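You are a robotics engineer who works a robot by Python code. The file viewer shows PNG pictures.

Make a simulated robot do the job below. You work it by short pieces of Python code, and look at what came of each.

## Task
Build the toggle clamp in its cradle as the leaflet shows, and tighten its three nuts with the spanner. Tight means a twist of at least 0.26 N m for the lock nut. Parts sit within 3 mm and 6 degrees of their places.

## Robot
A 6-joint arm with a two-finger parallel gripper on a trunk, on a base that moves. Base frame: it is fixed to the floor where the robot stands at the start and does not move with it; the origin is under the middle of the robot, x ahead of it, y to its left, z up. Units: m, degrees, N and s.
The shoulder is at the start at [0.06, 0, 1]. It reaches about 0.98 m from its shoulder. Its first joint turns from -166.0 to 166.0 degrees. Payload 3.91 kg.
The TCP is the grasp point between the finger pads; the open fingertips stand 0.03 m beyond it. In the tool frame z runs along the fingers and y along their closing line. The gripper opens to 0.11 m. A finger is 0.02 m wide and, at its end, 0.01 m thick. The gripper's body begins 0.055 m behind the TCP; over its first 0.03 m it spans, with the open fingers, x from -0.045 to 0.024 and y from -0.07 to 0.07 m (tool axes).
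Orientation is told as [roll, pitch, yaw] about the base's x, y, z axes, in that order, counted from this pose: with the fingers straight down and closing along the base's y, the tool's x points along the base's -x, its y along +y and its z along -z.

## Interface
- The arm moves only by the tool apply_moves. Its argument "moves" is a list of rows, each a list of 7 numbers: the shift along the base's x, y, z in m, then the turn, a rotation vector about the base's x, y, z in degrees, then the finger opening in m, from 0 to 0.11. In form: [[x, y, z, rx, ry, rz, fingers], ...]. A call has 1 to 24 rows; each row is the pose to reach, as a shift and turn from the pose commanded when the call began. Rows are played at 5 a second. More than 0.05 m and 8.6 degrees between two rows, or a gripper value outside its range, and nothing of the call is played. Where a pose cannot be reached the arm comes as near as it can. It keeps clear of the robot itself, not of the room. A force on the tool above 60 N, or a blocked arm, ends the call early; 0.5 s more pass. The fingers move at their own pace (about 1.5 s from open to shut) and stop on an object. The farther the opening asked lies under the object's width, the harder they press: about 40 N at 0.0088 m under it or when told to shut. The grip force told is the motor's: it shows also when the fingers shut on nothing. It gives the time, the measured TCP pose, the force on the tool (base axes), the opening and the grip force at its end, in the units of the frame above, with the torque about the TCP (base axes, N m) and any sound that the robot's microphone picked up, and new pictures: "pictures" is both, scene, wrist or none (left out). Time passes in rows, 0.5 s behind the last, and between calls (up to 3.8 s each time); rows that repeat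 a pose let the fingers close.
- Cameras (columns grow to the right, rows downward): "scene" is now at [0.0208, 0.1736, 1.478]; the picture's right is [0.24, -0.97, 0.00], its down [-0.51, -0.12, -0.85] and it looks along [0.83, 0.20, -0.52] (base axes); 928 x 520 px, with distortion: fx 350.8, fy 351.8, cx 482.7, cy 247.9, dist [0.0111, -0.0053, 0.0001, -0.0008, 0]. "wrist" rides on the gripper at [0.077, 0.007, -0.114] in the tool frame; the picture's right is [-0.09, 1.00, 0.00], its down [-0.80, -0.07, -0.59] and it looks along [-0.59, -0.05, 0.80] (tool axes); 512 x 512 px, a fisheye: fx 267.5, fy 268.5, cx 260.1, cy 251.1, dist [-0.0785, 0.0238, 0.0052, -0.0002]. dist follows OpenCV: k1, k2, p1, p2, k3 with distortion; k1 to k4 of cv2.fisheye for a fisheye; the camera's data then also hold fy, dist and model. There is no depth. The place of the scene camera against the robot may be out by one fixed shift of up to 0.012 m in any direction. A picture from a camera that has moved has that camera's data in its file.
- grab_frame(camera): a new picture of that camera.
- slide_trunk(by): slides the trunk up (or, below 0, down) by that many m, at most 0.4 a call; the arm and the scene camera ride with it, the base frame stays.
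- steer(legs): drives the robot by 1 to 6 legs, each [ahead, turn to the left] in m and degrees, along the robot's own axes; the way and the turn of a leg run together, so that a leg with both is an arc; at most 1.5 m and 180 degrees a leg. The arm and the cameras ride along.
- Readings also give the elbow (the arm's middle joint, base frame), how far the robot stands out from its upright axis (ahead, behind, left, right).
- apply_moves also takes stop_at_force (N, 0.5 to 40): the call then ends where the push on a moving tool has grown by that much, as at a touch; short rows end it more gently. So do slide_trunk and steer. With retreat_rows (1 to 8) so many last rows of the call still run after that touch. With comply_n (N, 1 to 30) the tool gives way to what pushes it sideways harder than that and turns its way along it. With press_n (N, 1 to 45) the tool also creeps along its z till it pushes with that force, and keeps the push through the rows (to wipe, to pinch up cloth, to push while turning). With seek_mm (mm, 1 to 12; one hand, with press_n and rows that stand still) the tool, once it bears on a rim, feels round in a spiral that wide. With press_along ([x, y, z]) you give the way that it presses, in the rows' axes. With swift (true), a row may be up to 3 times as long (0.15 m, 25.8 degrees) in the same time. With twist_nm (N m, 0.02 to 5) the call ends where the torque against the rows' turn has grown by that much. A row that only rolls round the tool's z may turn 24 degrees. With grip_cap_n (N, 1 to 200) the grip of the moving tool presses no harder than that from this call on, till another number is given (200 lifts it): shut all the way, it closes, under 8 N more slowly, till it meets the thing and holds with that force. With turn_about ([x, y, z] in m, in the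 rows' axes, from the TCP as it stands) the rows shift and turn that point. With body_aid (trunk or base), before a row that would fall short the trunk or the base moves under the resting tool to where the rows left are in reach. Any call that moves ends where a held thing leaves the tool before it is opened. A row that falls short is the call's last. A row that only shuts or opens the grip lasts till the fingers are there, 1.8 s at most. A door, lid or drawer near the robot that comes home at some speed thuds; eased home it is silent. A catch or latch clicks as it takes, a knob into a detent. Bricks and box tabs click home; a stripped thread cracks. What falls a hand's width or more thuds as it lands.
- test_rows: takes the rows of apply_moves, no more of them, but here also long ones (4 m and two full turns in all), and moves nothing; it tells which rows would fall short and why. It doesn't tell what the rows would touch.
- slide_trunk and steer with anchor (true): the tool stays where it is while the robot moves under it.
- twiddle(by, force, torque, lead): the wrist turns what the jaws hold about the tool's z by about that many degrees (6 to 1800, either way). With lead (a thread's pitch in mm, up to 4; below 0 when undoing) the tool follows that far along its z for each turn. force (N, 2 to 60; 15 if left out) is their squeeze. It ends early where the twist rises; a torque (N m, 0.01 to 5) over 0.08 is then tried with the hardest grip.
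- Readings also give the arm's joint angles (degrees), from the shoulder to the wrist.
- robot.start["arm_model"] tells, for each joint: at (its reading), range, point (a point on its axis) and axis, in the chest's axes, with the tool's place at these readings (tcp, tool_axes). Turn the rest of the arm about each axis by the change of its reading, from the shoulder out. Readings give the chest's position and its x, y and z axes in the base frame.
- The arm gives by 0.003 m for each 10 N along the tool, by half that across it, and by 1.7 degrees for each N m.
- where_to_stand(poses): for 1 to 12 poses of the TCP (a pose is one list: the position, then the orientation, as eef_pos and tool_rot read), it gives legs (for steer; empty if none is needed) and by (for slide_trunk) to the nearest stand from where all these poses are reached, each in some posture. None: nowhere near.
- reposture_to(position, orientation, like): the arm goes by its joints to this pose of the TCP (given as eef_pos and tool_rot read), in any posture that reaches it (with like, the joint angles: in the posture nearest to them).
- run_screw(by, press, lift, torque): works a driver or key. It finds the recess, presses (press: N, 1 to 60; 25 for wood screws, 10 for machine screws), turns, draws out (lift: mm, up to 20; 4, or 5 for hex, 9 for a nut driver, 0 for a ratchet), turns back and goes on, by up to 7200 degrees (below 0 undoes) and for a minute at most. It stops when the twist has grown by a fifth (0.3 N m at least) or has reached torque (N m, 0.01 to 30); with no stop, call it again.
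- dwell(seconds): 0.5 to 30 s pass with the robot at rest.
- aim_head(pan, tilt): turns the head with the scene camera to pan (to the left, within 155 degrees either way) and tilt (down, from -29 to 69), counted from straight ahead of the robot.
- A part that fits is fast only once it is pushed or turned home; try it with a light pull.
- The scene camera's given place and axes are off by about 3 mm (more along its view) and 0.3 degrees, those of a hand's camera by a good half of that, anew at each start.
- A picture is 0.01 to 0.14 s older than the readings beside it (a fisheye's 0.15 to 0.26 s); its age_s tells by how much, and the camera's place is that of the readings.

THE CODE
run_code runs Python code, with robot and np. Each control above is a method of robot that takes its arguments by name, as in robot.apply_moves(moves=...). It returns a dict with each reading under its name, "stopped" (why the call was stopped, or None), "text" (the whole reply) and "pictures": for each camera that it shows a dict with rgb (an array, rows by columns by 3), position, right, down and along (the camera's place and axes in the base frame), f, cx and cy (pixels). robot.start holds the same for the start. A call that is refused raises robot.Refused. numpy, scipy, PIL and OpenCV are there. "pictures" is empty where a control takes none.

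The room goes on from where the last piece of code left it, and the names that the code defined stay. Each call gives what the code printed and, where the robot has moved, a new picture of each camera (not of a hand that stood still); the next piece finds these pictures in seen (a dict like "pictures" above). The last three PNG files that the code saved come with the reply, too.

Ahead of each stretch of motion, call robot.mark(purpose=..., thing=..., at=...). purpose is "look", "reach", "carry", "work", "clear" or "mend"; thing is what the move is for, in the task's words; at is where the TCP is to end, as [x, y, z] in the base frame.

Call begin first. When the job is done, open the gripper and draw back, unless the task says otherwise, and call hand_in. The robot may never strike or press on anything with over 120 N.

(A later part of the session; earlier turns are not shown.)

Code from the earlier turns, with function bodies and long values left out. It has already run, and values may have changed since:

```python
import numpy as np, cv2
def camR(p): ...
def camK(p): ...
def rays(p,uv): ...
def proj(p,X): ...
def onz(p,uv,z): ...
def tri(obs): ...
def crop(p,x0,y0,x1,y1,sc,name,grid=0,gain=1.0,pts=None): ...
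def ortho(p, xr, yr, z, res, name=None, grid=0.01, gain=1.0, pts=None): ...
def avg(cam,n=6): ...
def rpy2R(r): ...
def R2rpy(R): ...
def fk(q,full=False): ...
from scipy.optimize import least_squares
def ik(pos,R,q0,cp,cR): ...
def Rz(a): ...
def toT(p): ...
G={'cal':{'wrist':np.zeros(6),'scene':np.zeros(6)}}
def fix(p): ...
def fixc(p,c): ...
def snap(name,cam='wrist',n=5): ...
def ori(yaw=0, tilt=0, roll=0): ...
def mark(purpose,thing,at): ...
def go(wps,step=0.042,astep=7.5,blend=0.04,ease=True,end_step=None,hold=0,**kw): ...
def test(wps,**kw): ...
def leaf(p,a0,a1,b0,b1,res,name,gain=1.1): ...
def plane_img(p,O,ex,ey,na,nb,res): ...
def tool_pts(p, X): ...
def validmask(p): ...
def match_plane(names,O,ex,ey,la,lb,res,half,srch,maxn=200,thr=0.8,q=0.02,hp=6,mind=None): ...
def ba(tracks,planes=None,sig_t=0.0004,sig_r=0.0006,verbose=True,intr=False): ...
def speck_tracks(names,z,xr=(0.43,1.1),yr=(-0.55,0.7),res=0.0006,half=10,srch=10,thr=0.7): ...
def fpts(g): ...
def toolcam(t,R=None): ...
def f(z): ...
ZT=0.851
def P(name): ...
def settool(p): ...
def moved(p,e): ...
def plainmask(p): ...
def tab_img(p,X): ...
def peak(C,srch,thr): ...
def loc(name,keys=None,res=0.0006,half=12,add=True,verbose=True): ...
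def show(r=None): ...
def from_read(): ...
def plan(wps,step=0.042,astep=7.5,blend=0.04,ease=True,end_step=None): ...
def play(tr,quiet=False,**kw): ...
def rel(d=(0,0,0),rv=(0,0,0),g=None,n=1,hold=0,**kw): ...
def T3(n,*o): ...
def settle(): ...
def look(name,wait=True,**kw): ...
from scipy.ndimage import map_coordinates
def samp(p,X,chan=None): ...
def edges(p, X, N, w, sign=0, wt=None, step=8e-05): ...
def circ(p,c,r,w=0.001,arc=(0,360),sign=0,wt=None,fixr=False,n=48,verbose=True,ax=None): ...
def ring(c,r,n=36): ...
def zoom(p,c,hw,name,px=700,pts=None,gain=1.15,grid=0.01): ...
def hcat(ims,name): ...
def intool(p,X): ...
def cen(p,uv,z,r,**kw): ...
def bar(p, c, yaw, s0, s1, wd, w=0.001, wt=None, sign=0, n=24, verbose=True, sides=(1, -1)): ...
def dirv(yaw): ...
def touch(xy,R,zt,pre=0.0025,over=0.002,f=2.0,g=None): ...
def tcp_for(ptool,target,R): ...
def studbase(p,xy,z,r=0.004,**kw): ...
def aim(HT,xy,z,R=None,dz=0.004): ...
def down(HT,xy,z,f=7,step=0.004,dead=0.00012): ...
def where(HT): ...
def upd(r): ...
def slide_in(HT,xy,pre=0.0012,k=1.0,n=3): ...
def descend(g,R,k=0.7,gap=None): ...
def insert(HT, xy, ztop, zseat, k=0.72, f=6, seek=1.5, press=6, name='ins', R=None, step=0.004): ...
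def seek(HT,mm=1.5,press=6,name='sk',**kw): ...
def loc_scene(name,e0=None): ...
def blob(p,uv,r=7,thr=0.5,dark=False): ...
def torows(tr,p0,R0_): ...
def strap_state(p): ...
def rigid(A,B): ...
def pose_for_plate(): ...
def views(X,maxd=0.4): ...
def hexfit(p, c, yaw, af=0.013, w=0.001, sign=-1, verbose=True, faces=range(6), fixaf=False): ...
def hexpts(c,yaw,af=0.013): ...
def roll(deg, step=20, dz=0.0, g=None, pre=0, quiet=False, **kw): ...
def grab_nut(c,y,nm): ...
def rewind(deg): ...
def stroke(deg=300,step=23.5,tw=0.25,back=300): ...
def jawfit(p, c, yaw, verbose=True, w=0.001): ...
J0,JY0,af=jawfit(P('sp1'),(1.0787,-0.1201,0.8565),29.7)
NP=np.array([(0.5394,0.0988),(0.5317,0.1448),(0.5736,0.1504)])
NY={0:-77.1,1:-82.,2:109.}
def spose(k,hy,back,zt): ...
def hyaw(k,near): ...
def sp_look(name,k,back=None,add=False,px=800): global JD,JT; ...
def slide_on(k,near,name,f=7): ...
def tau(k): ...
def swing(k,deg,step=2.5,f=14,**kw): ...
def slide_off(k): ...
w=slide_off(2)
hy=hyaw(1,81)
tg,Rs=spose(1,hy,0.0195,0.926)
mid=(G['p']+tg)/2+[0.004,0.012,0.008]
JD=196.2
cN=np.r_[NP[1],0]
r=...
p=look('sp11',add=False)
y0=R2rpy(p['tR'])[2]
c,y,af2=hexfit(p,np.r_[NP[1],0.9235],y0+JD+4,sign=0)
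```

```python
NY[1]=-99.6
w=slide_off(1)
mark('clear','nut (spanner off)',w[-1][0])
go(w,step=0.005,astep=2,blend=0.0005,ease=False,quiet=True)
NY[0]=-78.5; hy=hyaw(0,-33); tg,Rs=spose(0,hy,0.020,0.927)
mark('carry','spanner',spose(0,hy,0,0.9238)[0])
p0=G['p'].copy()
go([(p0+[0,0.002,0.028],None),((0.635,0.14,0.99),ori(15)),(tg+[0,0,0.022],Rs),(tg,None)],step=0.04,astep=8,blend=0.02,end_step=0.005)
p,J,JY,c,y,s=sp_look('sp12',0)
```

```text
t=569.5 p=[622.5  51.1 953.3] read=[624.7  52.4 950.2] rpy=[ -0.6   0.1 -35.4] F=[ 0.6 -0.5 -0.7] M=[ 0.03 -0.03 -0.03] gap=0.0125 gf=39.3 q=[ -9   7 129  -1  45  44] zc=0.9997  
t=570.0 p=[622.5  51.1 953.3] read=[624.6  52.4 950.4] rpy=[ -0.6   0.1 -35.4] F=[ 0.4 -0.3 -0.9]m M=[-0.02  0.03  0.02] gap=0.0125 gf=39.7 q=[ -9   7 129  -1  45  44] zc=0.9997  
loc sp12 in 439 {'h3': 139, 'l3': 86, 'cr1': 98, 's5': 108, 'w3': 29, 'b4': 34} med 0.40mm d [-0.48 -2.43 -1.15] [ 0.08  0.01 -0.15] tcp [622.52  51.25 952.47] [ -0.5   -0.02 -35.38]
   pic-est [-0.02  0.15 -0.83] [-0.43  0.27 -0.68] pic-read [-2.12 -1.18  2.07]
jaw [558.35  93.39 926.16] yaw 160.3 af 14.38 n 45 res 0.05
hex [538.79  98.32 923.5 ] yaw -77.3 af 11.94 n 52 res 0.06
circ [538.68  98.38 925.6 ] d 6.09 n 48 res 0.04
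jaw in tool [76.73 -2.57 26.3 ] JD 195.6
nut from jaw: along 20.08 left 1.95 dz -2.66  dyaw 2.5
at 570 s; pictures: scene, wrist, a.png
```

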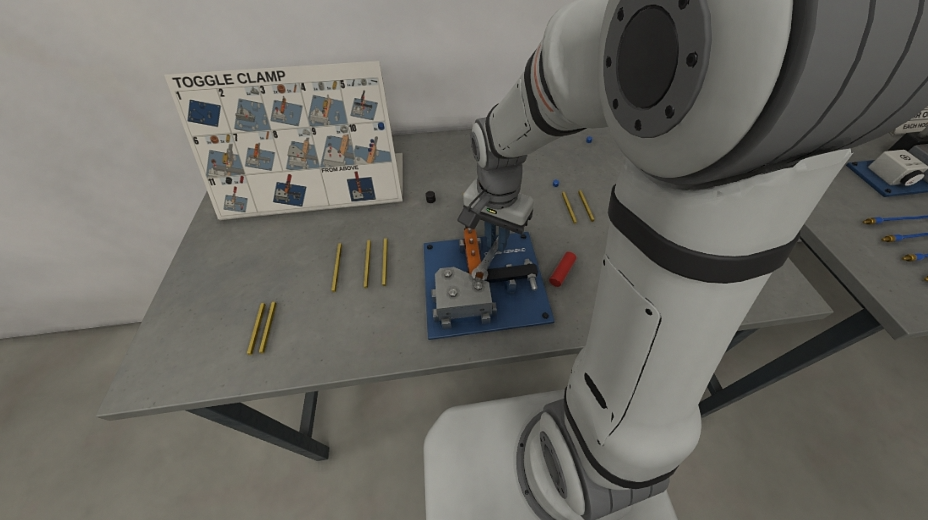

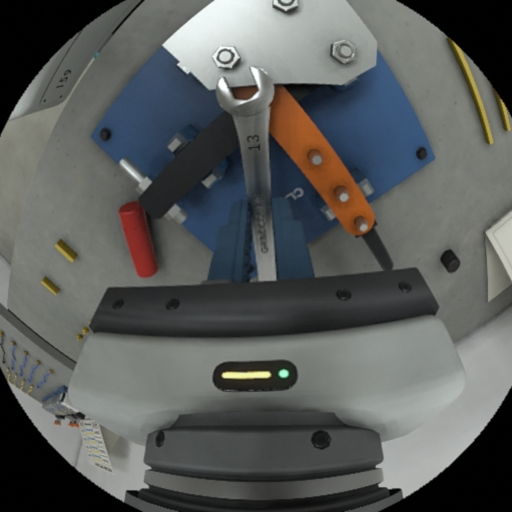

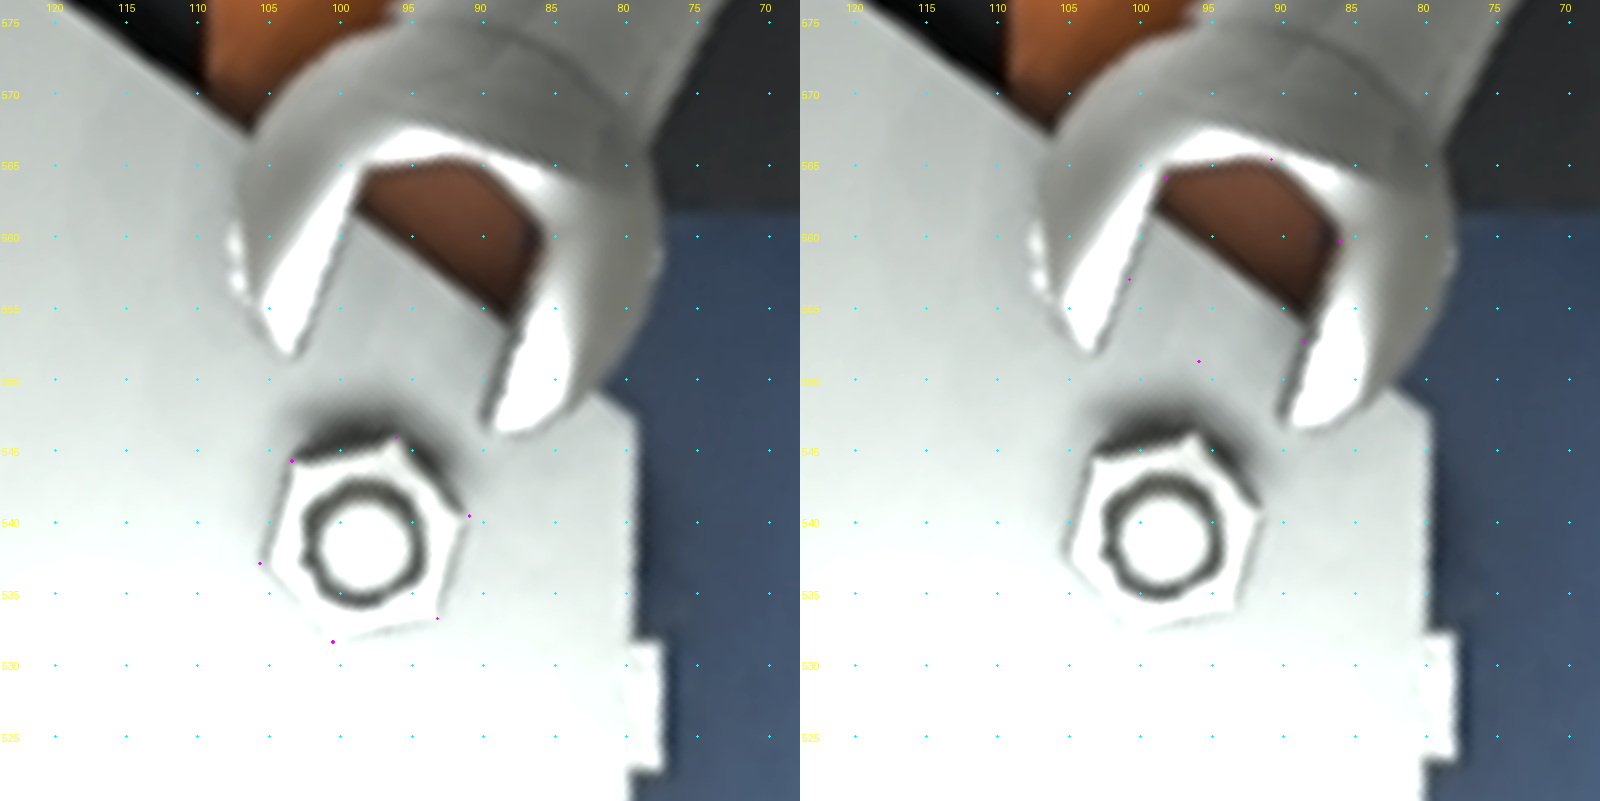

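```python
JT=np.array([0.0766,-0.00255,0.0263]); JD=195.8; NP[0]=(0.53875,0.09835); NY[0]=-77.5
p,J,JY,c,y,s=slide_on(0,-33,'sp13')
```

```text
t=571.5 p=[617.7  55.2 950.6] read=[619.8  56.3 948.5] rpy=[  0.2   0.  -33.3] F=[ 0.6  0.1 -0.9] M=[-0.03 -0.04  0.03] gap=0.0125 gf=40.0 q=[ -9   6 130   0  44  42] zc=0.9997 STOP:stopped in row 5: the force on the tool changed by as much as was asked; the commanded pose now lies on the row's line, as far along as the tool got ["stopped in row 5: the force on the tool changed by as much as was asked; the commanded pose now lies on the row's line, as far along as the tool got"]
t=572.0 p=[617.7  55.2 950.6] read=[619.5  56.1 948.1] rpy=[  0.2  -0.1 -33.3] F=[ 0.6  0.  -0.2]m M=[-0.02 -0.03  0.  ] gap=0.0125 gf=39.6 q=[ -9   6 130   0  44  42] zc=0.9998  
loc sp13 in 459 {'h3': 135, 'l3': 84, 's5': 110, 'w3': 34, 'cr1': 108, 'b4': 35} med 0.41mm d [-0.07 -2.13 -0.68] [ 0.15  0.02 -0.16] tcp [617.79  54.59 950.54] [  0.26  -0.1  -33.24]
   pic-est [ 0.13 -0.58 -0.03] [-0.01  0.04  0.04] pic-read [-1.71 -1.53  2.44]
jaw [552.3   94.68 924.09] yaw 163.3 af 14.36 n 46 res 0.05
hex [538.7  98.4 923.5] yaw -77.5 af 11.96 n 52 res 0.05
circ [538.64  98.45 925.6 ] d 6.10 n 48 res 0.03
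jaw in tool [76.8  -2.48 26.3 ] JD 196.5
nut from jaw: along 14.09 left 0.35 dz -0.59  dyaw -0.8
at 572 s; pictures: scene, wrist, a.png
```

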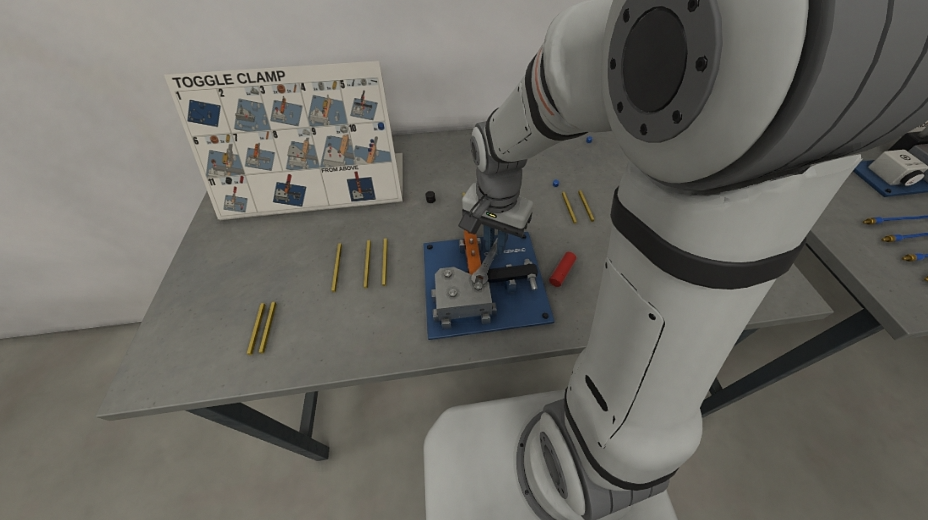

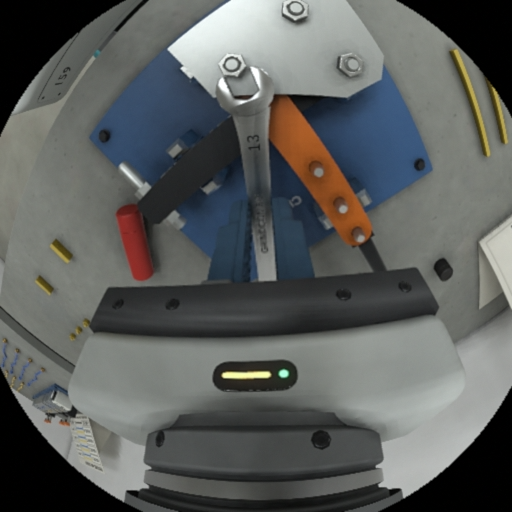

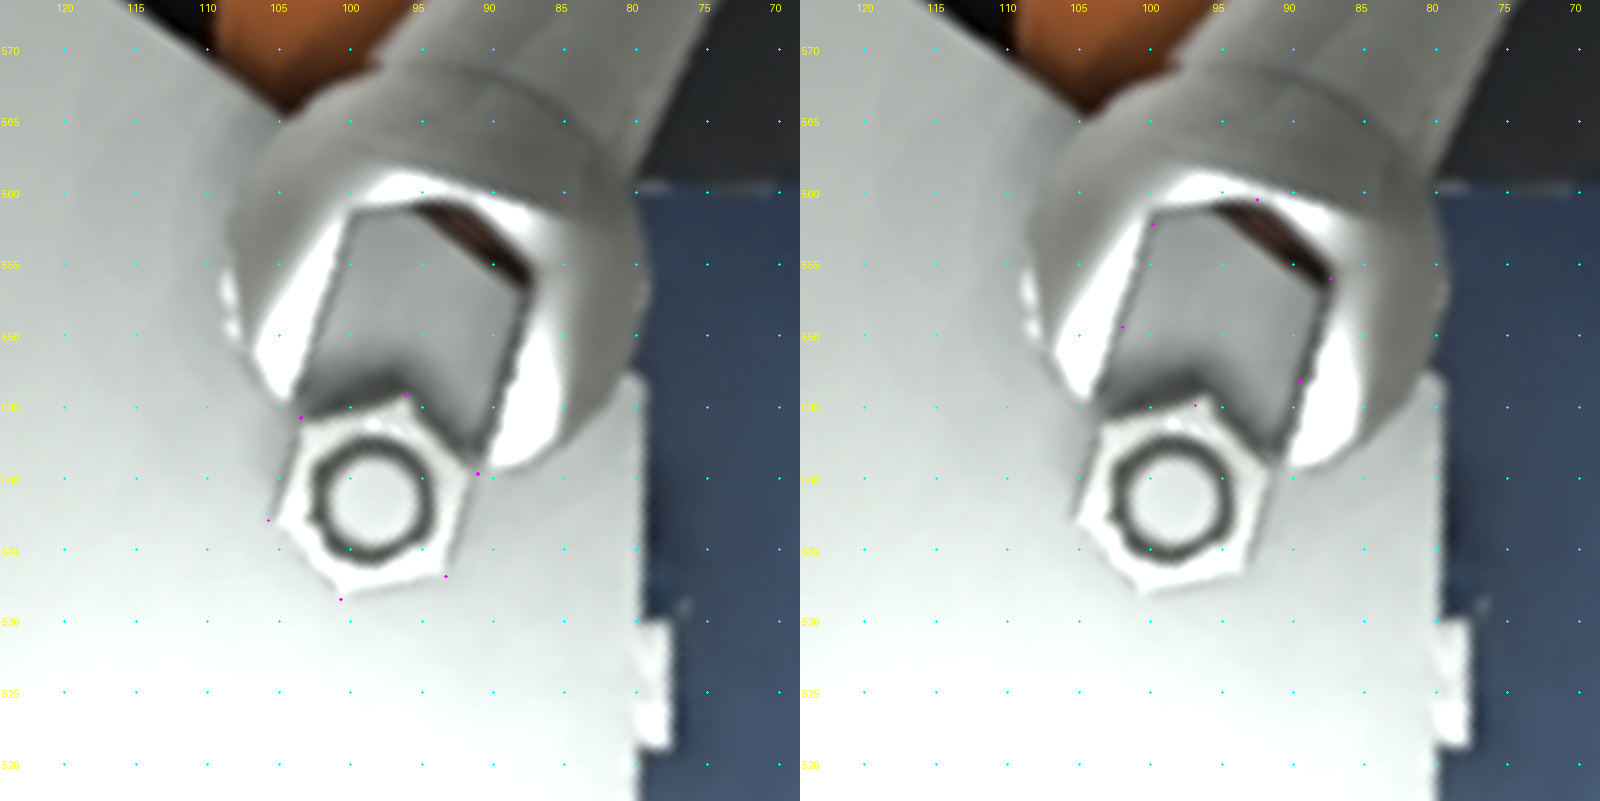

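```python
d=dirv(163); m=np.array([-d[1],d[0],0]); p0=G['p'].copy()
go([(p0+m*0.0007,None),(p0+m*0.0005+d*0.0136,None)],step=0.002,blend=0.0002,ease=False,stop_at_force=7)
p,J,JY,c,y,s=sp_look('sp14',0)
```

```text
t=574.0 p=[604.6  58.1 950.5] read=[606.7  59.1 947.8] rpy=[  0.2   0.  -33.3] F=[ 0.3 -0.7 -1. ] M=[ 0.02 -0.01  0.02] gap=0.0125 gf=39.7 q=[-10   5 132   0  43  43] zc=0.9997  
t=574.5 p=[604.6  58.1 950.5] read=[606.7  59.1 947.8] rpy=[  0.1   0.  -33.3] F=[-0.7 -0.3 -0.7]m M=[-0.02  0.06  0.04] gap=0.0125 gf=40.4 q=[-10   5 132   0  43  43] zc=0.9997  
loc sp14 in 437 {'h3': 137, 'l3': 83, 's5': 104, 'cr1': 106, 'w3': 39, 'b4': 30} med 0.42mm d [-1.37 -1.82 -1.04] [ 0.17 -0.06 -0.11] tcp [604.8   58.21 950.06] [  0.28  -0.02 -33.21]
   pic-est [ 0.17  0.13 -0.48] [0.06 0.06 0.03] pic-read [-1.92 -0.92  2.26]
jaw [539.25  98.19 923.73] yaw 162.3 af 14.35 n 46 res 0.03
hex [539.46  98.13 923.5 ] yaw -78.7 af 14.08 n 54 res 0.07
circ [538.7   98.31 925.6 ] d 6.15 n 48 res 0.04
jaw in tool [76.75 -2.59 26.3 ] JD 195.5
nut from jaw: along -0.22 left -0.00 dz -0.23  dyaw -1.0
at 575 s; pictures: scene, wrist, a.png
```

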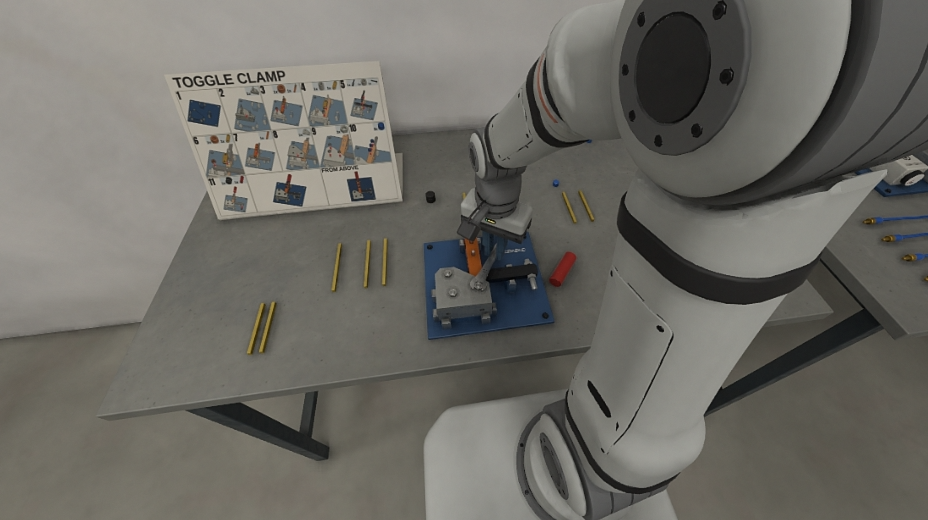

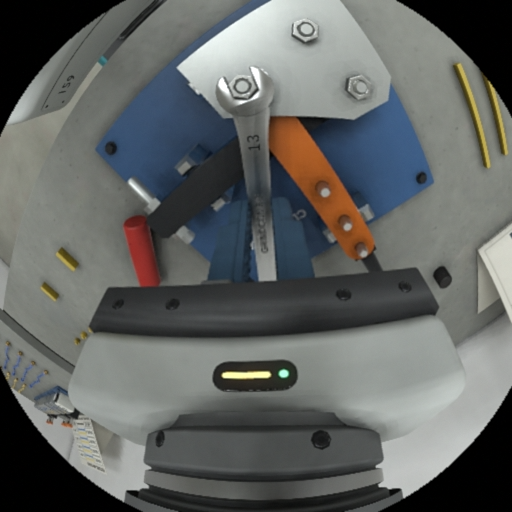

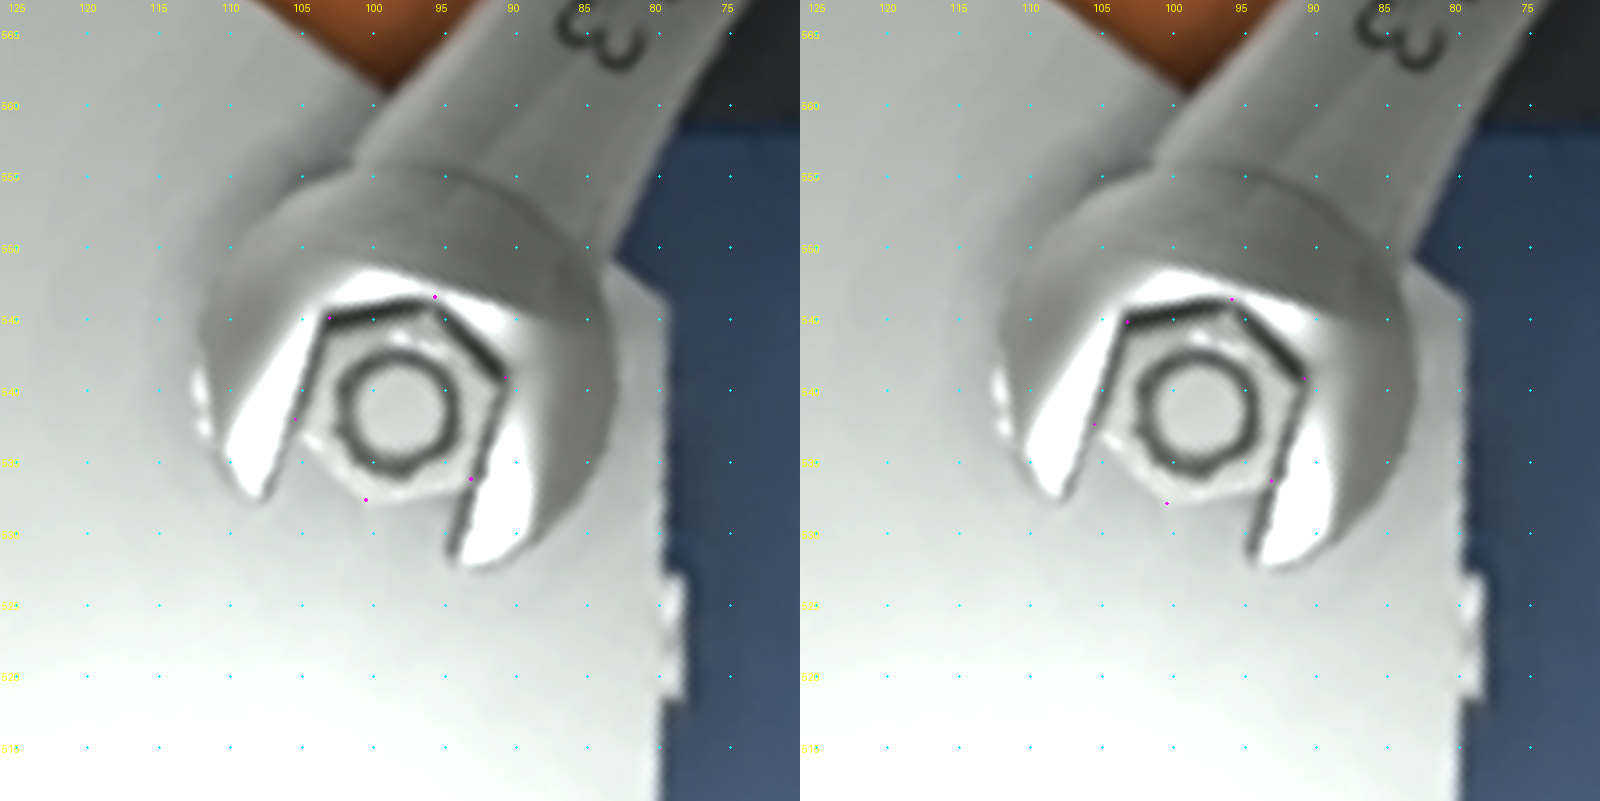

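```python
cN=np.r_[NP[0],0]
mark('work','nut (with the spanner)',cN+Rz(-27)@(G['p']-cN))
r=swing(0,26,step=2.6)
if tau(0)<0.42 and not r['stopped']: r=swing(0,min(12,(0.52-tau(0))/0.015))
p=look('sp15',add=False); print(tau(0))
y0=R2rpy(p['tR'])[2]; c,y,af2=hexfit(p,np.r_[NP[0],0.9235],y0+JD+4,sign=0)
zoom(p,np.r_[NP[0],0.9235],0.022,'a.png',grid=0.005)
```

```text
t=576.9 p=[580.5  33.3 950.1] read=[582.2  34.8 947.3] rpy=[  0.3  -0.1 -58.9] F=[ 5.2 -2.4 -0.9] M=[-0.03 -0.15  0.26] gap=0.0126 gf=39.8 q=[ -6   1 136   0  42  65] zc=0.9997  
   yaw -58.9 tau 0.502
t=577.4 p=[580.5  33.3 950.1] read=[582.1  34.7 947.5] rpy=[  0.3  -0.2 -59.1] F=[ 3.8 -1.8 -1.7]m M=[-0.07 -0.2   0.19] gap=0.0126 gf=39.6 q=[ -6   1 136   0  42  65] zc=0.9998  
loc sp15 in 321 {'s5': 74, 'h3': 69, 'l3': 54, 'cr1': 59, 'w3': 36, 'b4': 77} med 0.45mm d [-0.4  -3.05 -0.45] [ 0.06  0.12 -0.05] tcp [580.88  33.76 949.84] [  0.41  -0.18 -58.96]
   pic-est [ 0.35  0.44 -0.22] [-0.07 -0.19  0.26] pic-read [-1.22 -0.96  2.34]
0.33368636790523654
hex [538.75  98.61 923.5 ] yaw 138.9 af 12.98 n 40 res 0.08
at 577 s; pictures: scene, wrist, a.png
```

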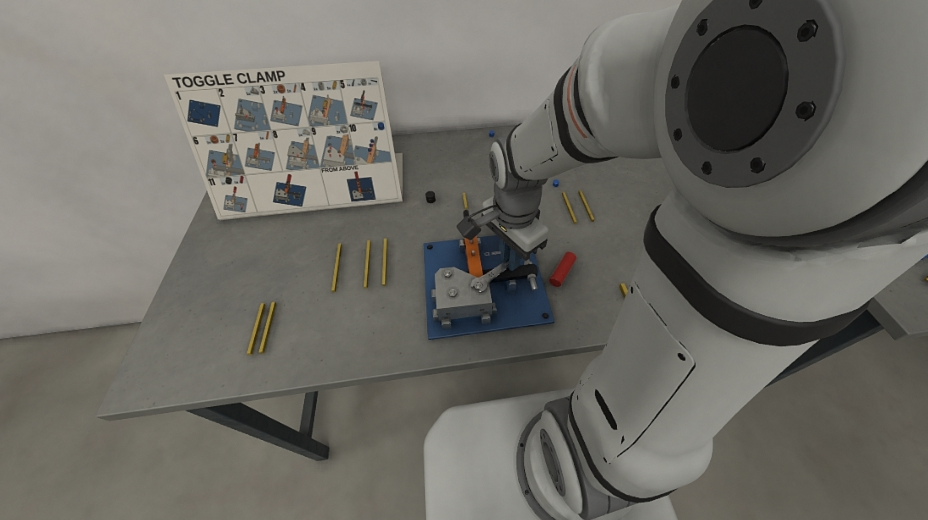

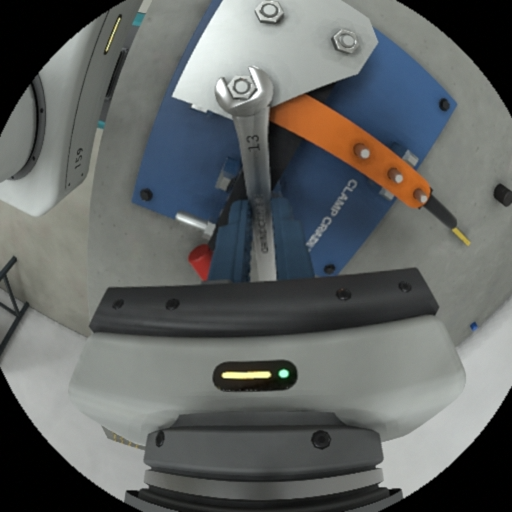

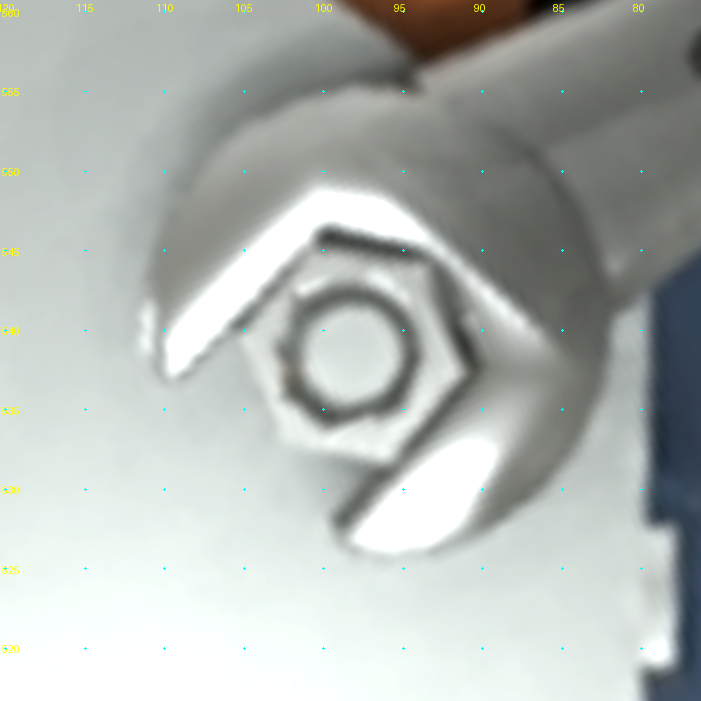

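```python
w=slide_off(0)
mark('clear','nut (spanner off)',w[-1][0])
go(w,step=0.005,astep=2,blend=0.0005,ease=False,quiet=True)
Rb=ori(JY0-JD); tgS=tcp_for(JT,J0,Rb); print(R2rpy(Rb),tgS)
mark('carry','spanner',tgS)
p0=G['p'].copy()
go([(p0+[0.004,-0.002,0.03],None),((0.80,-0.06,0.995),ori(-115)),(tgS+[-0.008,0.002,0.05],Rb),(tgS+[0,0,0.010],None)],step=0.042,astep=8.2,blend=0.025,end_step=0.006)
p=look('sp16',add=False)
J,JY,af=jawfit(p,tool_pts(p,JT),R2rpy(p['tR'])[2]+JD); print(J0,JY0)
for X in [(1.075,-0.014,0.86),(1.012,-0.283,0.86),(0.848,-0.141,0.86)]:
    print(views(np.array(X))[:6])
```

```text
[   0.        0.     -166.0732] [ 1.0049 -0.1411  0.8828]
t=583.1 p=[1004.9 -141.1  892.8] read=[1007.9 -140.4  891.2] rpy=[  -0.3    0.2 -166.4] F=[-0.4 -0.6 -0.8] M=[-0.02 -0.   -0.03] gap=0.0126 gf=39.9 q=[ 10  70  27   0  83 156] zc=0.9998  
t=583.6 p=[1004.9 -141.1  892.8] read=[1007.9 -140.4  891. ] rpy=[  -0.5    0.3 -166.4] F=[-0.1  0.4 -0.6]m M=[-0.02  0.02 -0.01] gap=0.0126 gf=39.5 q=[ 10  70  27   0  83 156] zc=0.9997  
loc sp16 in 511 {'sp1': 432, 'c1': 121, 'c2': 17, 's5': 7, 'm1': 11} med 0.30mm d [-4.87 -0.77 -1.82] [ 0.16  0.08 -0.05] tcp [1003.53 -139.51  892.84] [  -0.4     0.16 -166.39]
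   pic-est [-1.37  1.63  0.04] [ 0.43 -0.06 -0.32] pic-read [-4.33  0.9   1.84]
jaw [1077.03 -119.14  866.77] yaw 30.3 af 13.04 n 46 res 0.05
[ 1.0786 -0.1202  0.8565] 29.726798616057213
[(np.float64(0.176), 'sp2', 39), (np.float64(0.176), 'sp3', 39), (np.float64(0.186), 'sp16', 38), (np.float64(0.189), 'k2', 54), (np.float64(0.192), 'sp1', 35), (np.float64(0.206), 'k1', 49)]
[(np.float64(0.219), 'sp2', 52), (np.float64(0.219), 'sp3', 52), (np.float64(0.223), 'sp16', 49), (np.float64(0.235), 'sp1', 48)]
[(np.float64(0.305), 'l2', 64), (np.float64(0.314), 'l1', 60)]
at 584 s; pictures: scene, wrist
```

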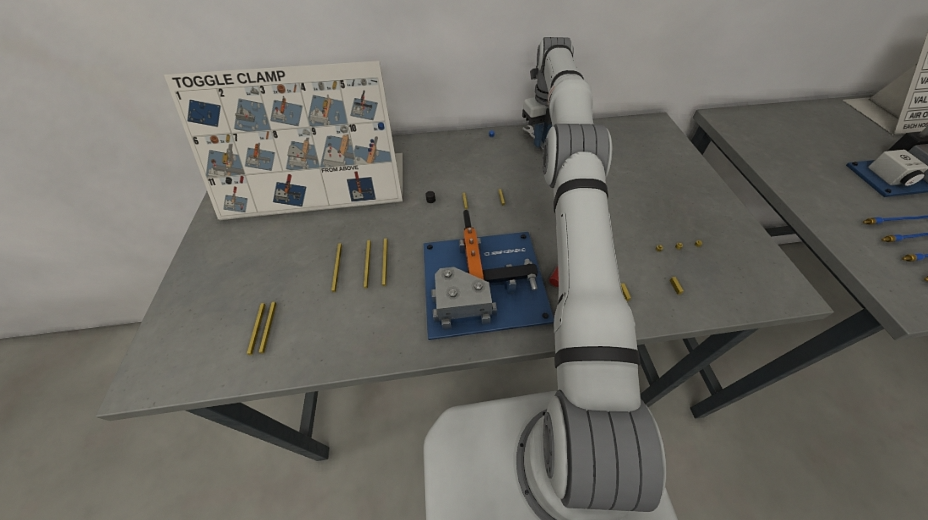

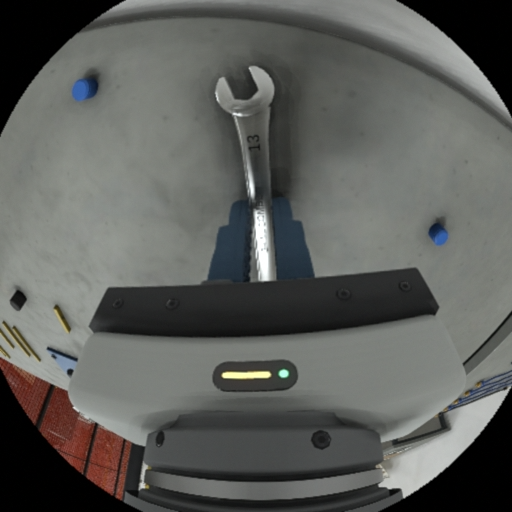

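```python
go([(tgS+[0,0,0.003],Rb),(tgS-[0,0,0.0015],None)],step=0.004,blend=0.001,ease=False,stop_at_force=2.5)
ims=[zoom(P(n),(1.075,-0.014,0.864),0.022,None,px=400,grid=0.005,gain=1.3) for n in ('sp2','sp1','k2','k1')]
hcat(ims,'a.png')
ims=[zoom(P(n),(1.012,-0.283,0.864),0.022,None,px=400,grid=0.005,gain=1.3) for n in ('sp2','sp1','s5')]+[zoom(P(n),(0.848,-0.141,0.864),0.022,None,px=400,grid=0.005,gain=1.3) for n in ('s5',)]
hcat(ims,'b.png')
```

```text
t=585.0 p=[1003.  -141.6  882.1] read=[1007.3 -142.5  880.3] rpy=[   0.1    0.  -166. ] F=[ 0.7  0.4 -0.9] M=[-0.01  0.07 -0.03] gap=0.0126 gf=40.0 q=[ 10  70  27   0  82 155] zc=0.9997 STOP:stopped in row 3: the force on the tool changed by as much as was asked; the commanded pose now lies on the row's line, as far along as the tool got ["stopped in row 3: the force on the tool changed by as much as was asked; the commanded pose now lies on the row's line, as far along as the tool got"]
at 585 s; pictures: scene, wrist, a.png, b.png
```

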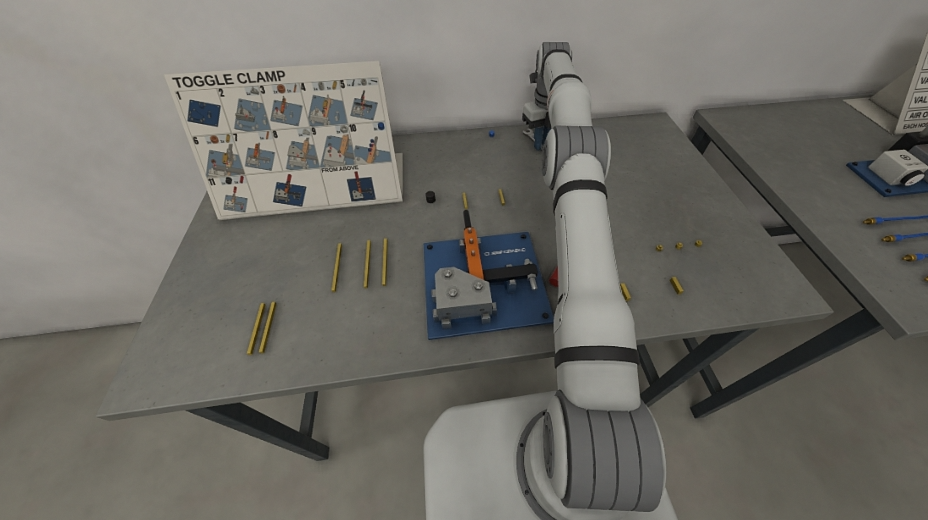

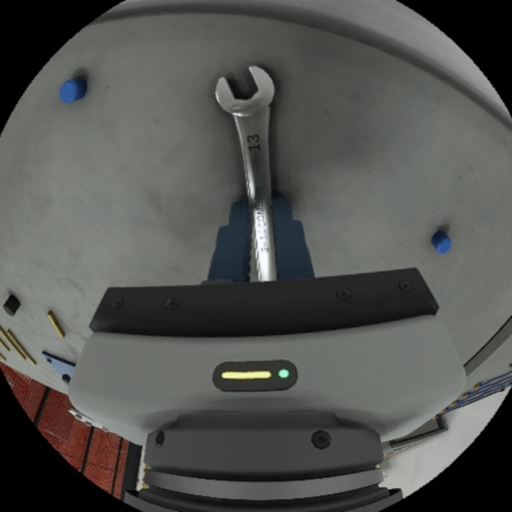

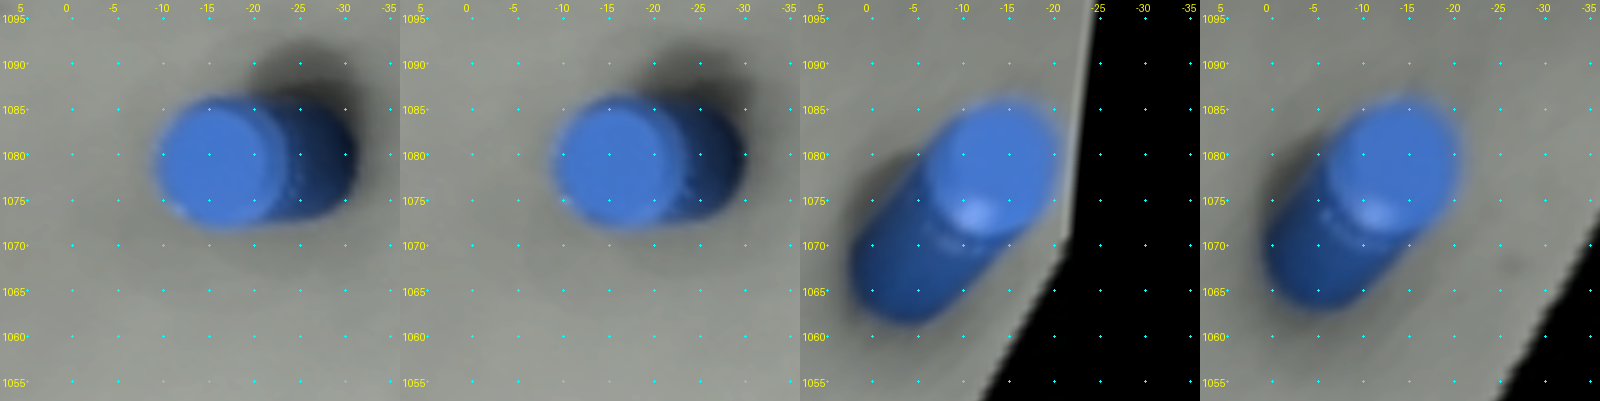

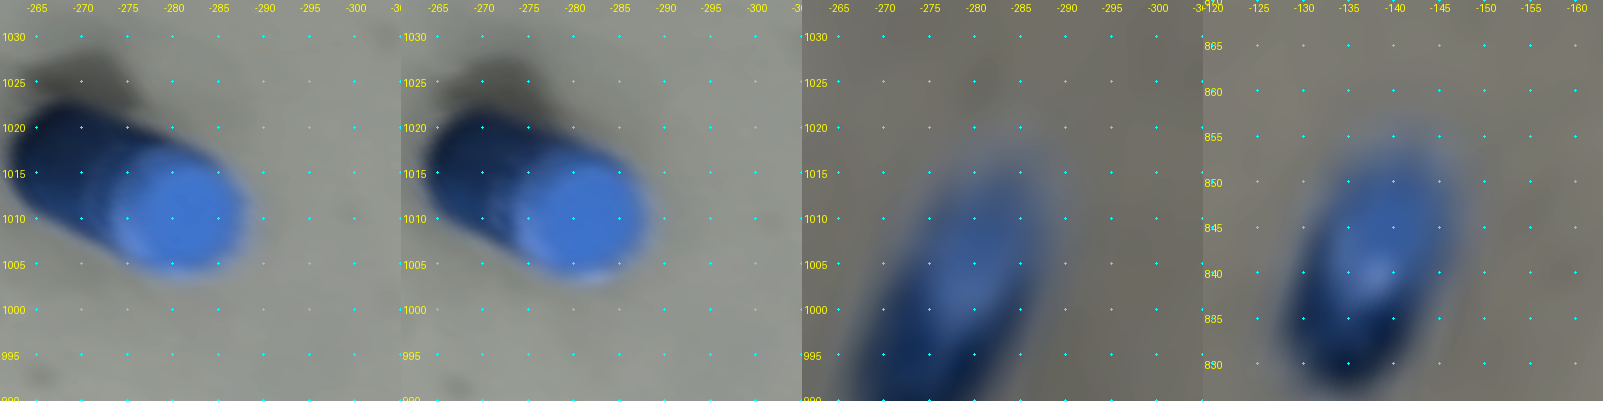

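```python
src='''
def solid(c,ax,prof,n=40):
    ax=np.array(ax,float); ax/=np.linalg.norm(ax); e1=np.cross(ax,[0,1.,0] if abs(ax[1])<0.9 else [1.,0,0]); e1/=np.linalg.norm(e1); e2=np.cross(ax,e1)
    a=np.linspace(0,2*np.pi,n,endpoint=False); C=np.cos(a)[:,None]*e1+np.sin(a)[:,None]*e2
    return np.vstack([np.array(c)+h*ax+r*C for h,r in prof])
from scipy.spatial import ConvexHull
def hull_eq(p,X):
    uv=proj(p,X); H=ConvexHull(uv); return uv[H.vertices],H.equations
def outline(p,X,wt,w=2.0,ds=0.8,mask=None,thr=0.35):
    V,eq=hull_eq(p,X); V2=np.vstack([V,V[:1]]); L=np.r_[0,np.cumsum(np.linalg.norm(np.diff(V2,axis=0),axis=1))]
    s=np.arange(0,L[-1],ds); Q=np.c_[np.interp(s,L,V2[:,0]),np.interp(s,L,V2[:,1])]
    N=eq[(Q@eq[:,:2].T+eq[:,2]).argmax(1),:2]; t=np.arange(-w,w+1e-9,0.1)
    a=p['rgb'].astype(np.float32); f=wt(a) if callable(wt) else a@np.array(wt,np.float32)
    S=Q[:,None,:]+t[None,:,None]*N[:,None,:]; I=map_coordinates(f,[S[...,1],S[...,0]],order=3,mode='nearest')
    g=-np.gradient(I,axis=1); i=g.argmax(1); gm=g.max(1); W=np.clip(g-0.6*gm[:,None],0,None)*(np.abs(t[None]-t[i][:,None])<1.2)+1e-12
    o=(W*t).sum(1)/W.sum(1); ok=(i>0)&(i<len(t)-1)&(gm>thr*np.percentile(gm,70))
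    if mask is not None: ok&=mask[np.clip(np.round(Q[:,1]).astype(int),0,mask.shape[0]-1),np.clip(np.round(Q[:,0]).astype(int),0,mask.shape[1]-1)]>0
    return (Q+o[:,None]*N)[ok]
def silfit(ps,model,x0,wt,prior=None,masks=None,ws=(3,2,1.5,1.2),verbose=True):
    x=np.array(x0,float); x0=x.copy()
    for w in ws:
        E=[outline(p,model(x),wt,w,mask=None if masks is None else masks[i]) for i,p in enumerate(ps)]
        def f(x):
            X=model(x); r=[]
            for p,e in zip(ps,E):
                _,eq=hull_eq(p,X); r.append((e@eq[:,:2].T+eq[:,2]).max(1))
            if prior is not None: r.append((x-x0)/np.array(prior)*0.3)
            return np.concatenate(r)
        s=least_squares(f,x,loss='cauchy',f_scale=0.25,diff_step=None,x_scale=1.0); x=s.x
    if verbose: print('sil',np.round(x,2),'n',[len(e) for e in E],'res %.2f px'%np.median(np.abs(s.fun)))
    return x,E
def showsil(p,X,name=None,E=None,m=14,px=600,gain=1.3):
    V,_=hull_eq(p,X); c=V.mean(0); h=int(np.ptp(V,axis=0).max()/2+m); x0,y0=max(0,int(c[0])-h),max(0,int(c[1])-h)
    return crop(p,x0,y0,min(x0+2*h,p['rgb'].shape[1]),min(y0+2*h,p['rgb'].shape[0]),px/(2*h),name,gain=gain,pts=V)
BLU=lambda a:(a[...,2]-a[...,0])/(a.sum(2)+30)*300
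'''
open('lib9.py','w').write(src); exec(src)
capprof=lambda R,H,ch=1.3:[(0,R*1e-3),((H-ch)*1e-3,R*1e-3),(H*1e-3,(R-ch)*1e-3)]
BL=(-1,0,1)
m=lambda x: solid((x[0]*1e-3,x[1]*1e-3,ZT),(0,0,1),capprof(x[2],x[3]))
ps=[P(n) for n in ('sp2','sp1','k2','k1')]
xa,E=silfit(ps,m,(1079,-15.5,7,12.5),BL)
ims=[showsil(p,m(xa),px=400) for p in ps]
ps=[P(n) for n in ('sp2','sp1','sp16')]
xb,E=silfit(ps,m,(1010.5,-280.5,7,12.5),BL)
hcat(ims+[showsil(ps[0],m(xb),px=400)],'a.png')
xc,E=silfit([P('s5'),P('l1')],m,(844,-139,7,12.5),BL,prior=(9,9,.1,.1))
```

```text
sil [1079.67  -14.88    6.74   13.33] n [60, 60, 89, 88] res 0.27 px
sil [1009.52 -282.87    7.11   12.16] n [65, 68, 63] res 0.09 px
sil [ 847.64 -139.79    6.88   12.49] n [27, 56] res 0.14 px
at 585 s; pictures: a.png
```

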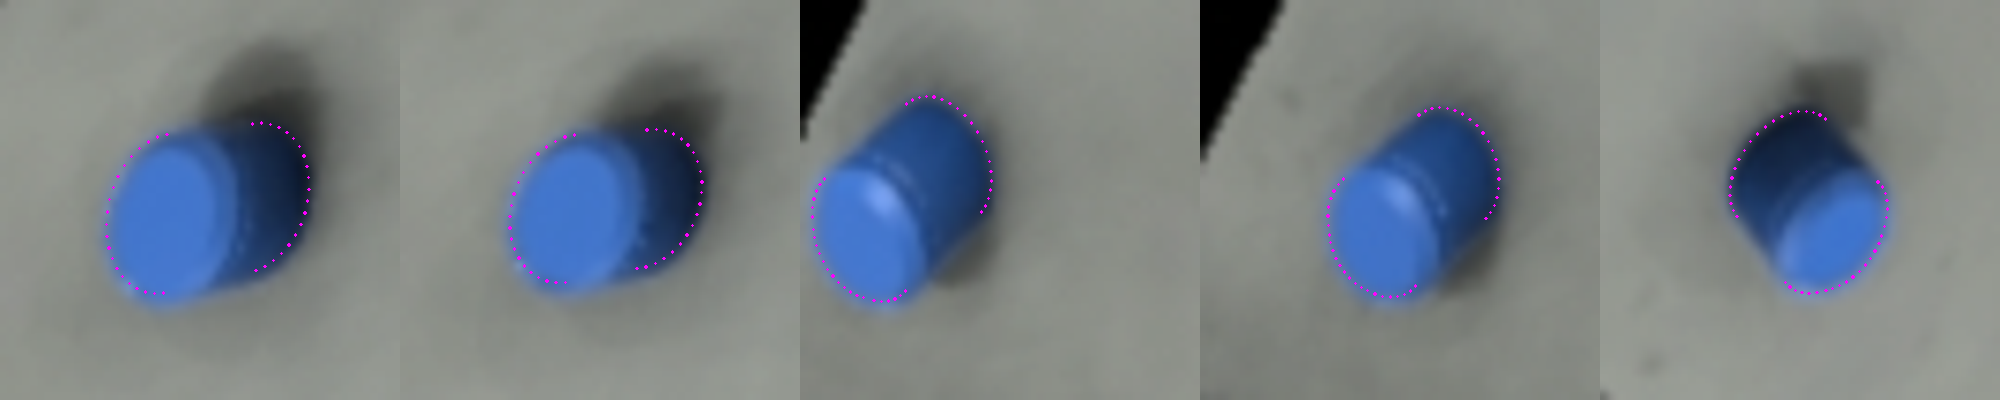

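```python
CAPS={'B':np.array([1.0095,-0.2829,ZT]),'A':np.array([1.0795,-0.015,ZT]),'C':np.array([0.8476,-0.1398,ZT])}
HC=np.array([0.0043,0,0.0348]); Rc=ori(-20,14); gC=tcp_for(HC,CAPS['B'],Rc)
p0=G['p'].copy()
wps=[(p0+[-0.003,0,0.035],None,0.03),((0.985,-0.2,0.955),ori(-95,2)),(gC+[-0.003,0.003,0.05],Rc),(gC+[0,0,0.022],None)]
test(wps+[(gC,None)],astep=8.2)
```

```text
rows 22 ik err 0.0000 end [20. 65. 39.  0. 62. -1.] min [11. 62. 26. -4. 62. -1.] max [ 20.  67.  39.   0.  88. 155.]
every row is in reach
at 585 s; pictures: scene, wrist
```

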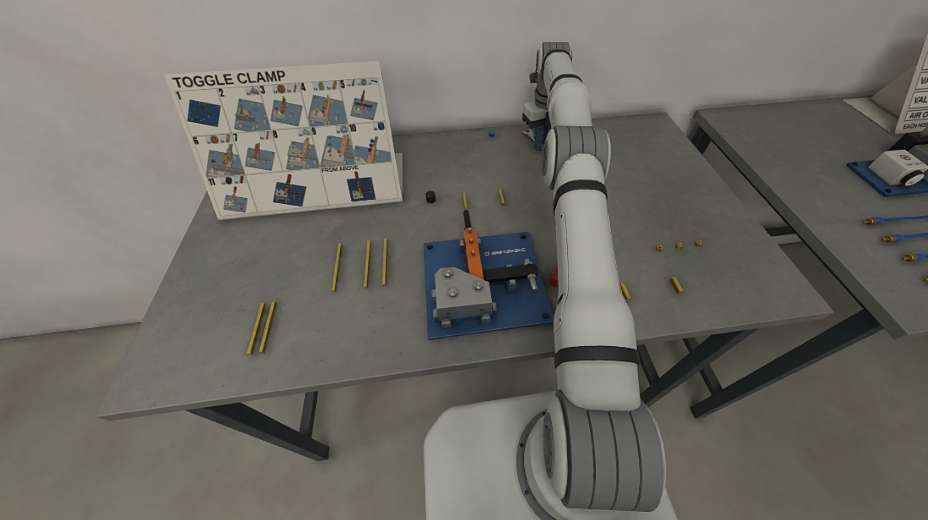

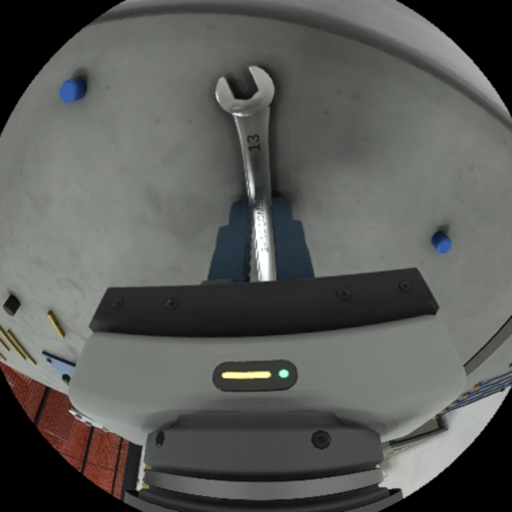

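```python
mark('clear','spanner',G['p']+[0,0,0.03])
rel(g=0.03,quiet=True)
mark('reach','blue cap',gC)
go(wps,astep=8.2,blend=0.02,end_step=0.008)
p=look('ca1')
mc=lambda x: solid((x[0]*1e-3,x[1]*1e-3,ZT),(0,0,1),capprof(x[2],x[3]))
x,E=silfit([p],mc,np.r_[CAPS['B'][:2]*1e3,7,12.3],BL,prior=(9,9,.3,.3))
showsil(p,mc(x),'a.png',m=30)
```

```text
t=591.0 p=[1005.5 -281.4  907.8] read=[1010.  -282.1  903.9] rpy=[  0.  -13.6 -20. ] F=[0.2 0.2 0.9] M=[ 0.    0.01 -0.02] gap=0.0305 gf=0.0 q=[20 66 33  0 67 -1] zc=0.9998  
t=591.5 p=[1005.5 -281.4  907.8] read=[1010.1 -281.8  903.7] rpy=[ -0.1 -13.5 -20. ] F=[0.1 0.3 0.3]m M=[ 0.02  0.03 -0.04] gap=0.0305 gf=0.0 q=[20 66 33  0 67 -1] zc=0.9997  
loc ca1 in 301 {'c1': 96, 'c2': 75, 's5': 144, 'p1': 26} med 0.65mm d [-1.52  2.26 -0.63] [ 0.05  0.02 -0.13] tcp [1004.94 -279.81  906.7 ] [ -0.02 -13.62 -20.01]
   pic-est [-0.57  1.64 -1.11] [ 0.12  0.37 -0.02] pic-read [-5.2  2.   3. ]
sil [1010.03 -282.38    7.12   12.41] n [101] res 0.16 px
at 591 s; pictures: scene, wrist, a.png
```

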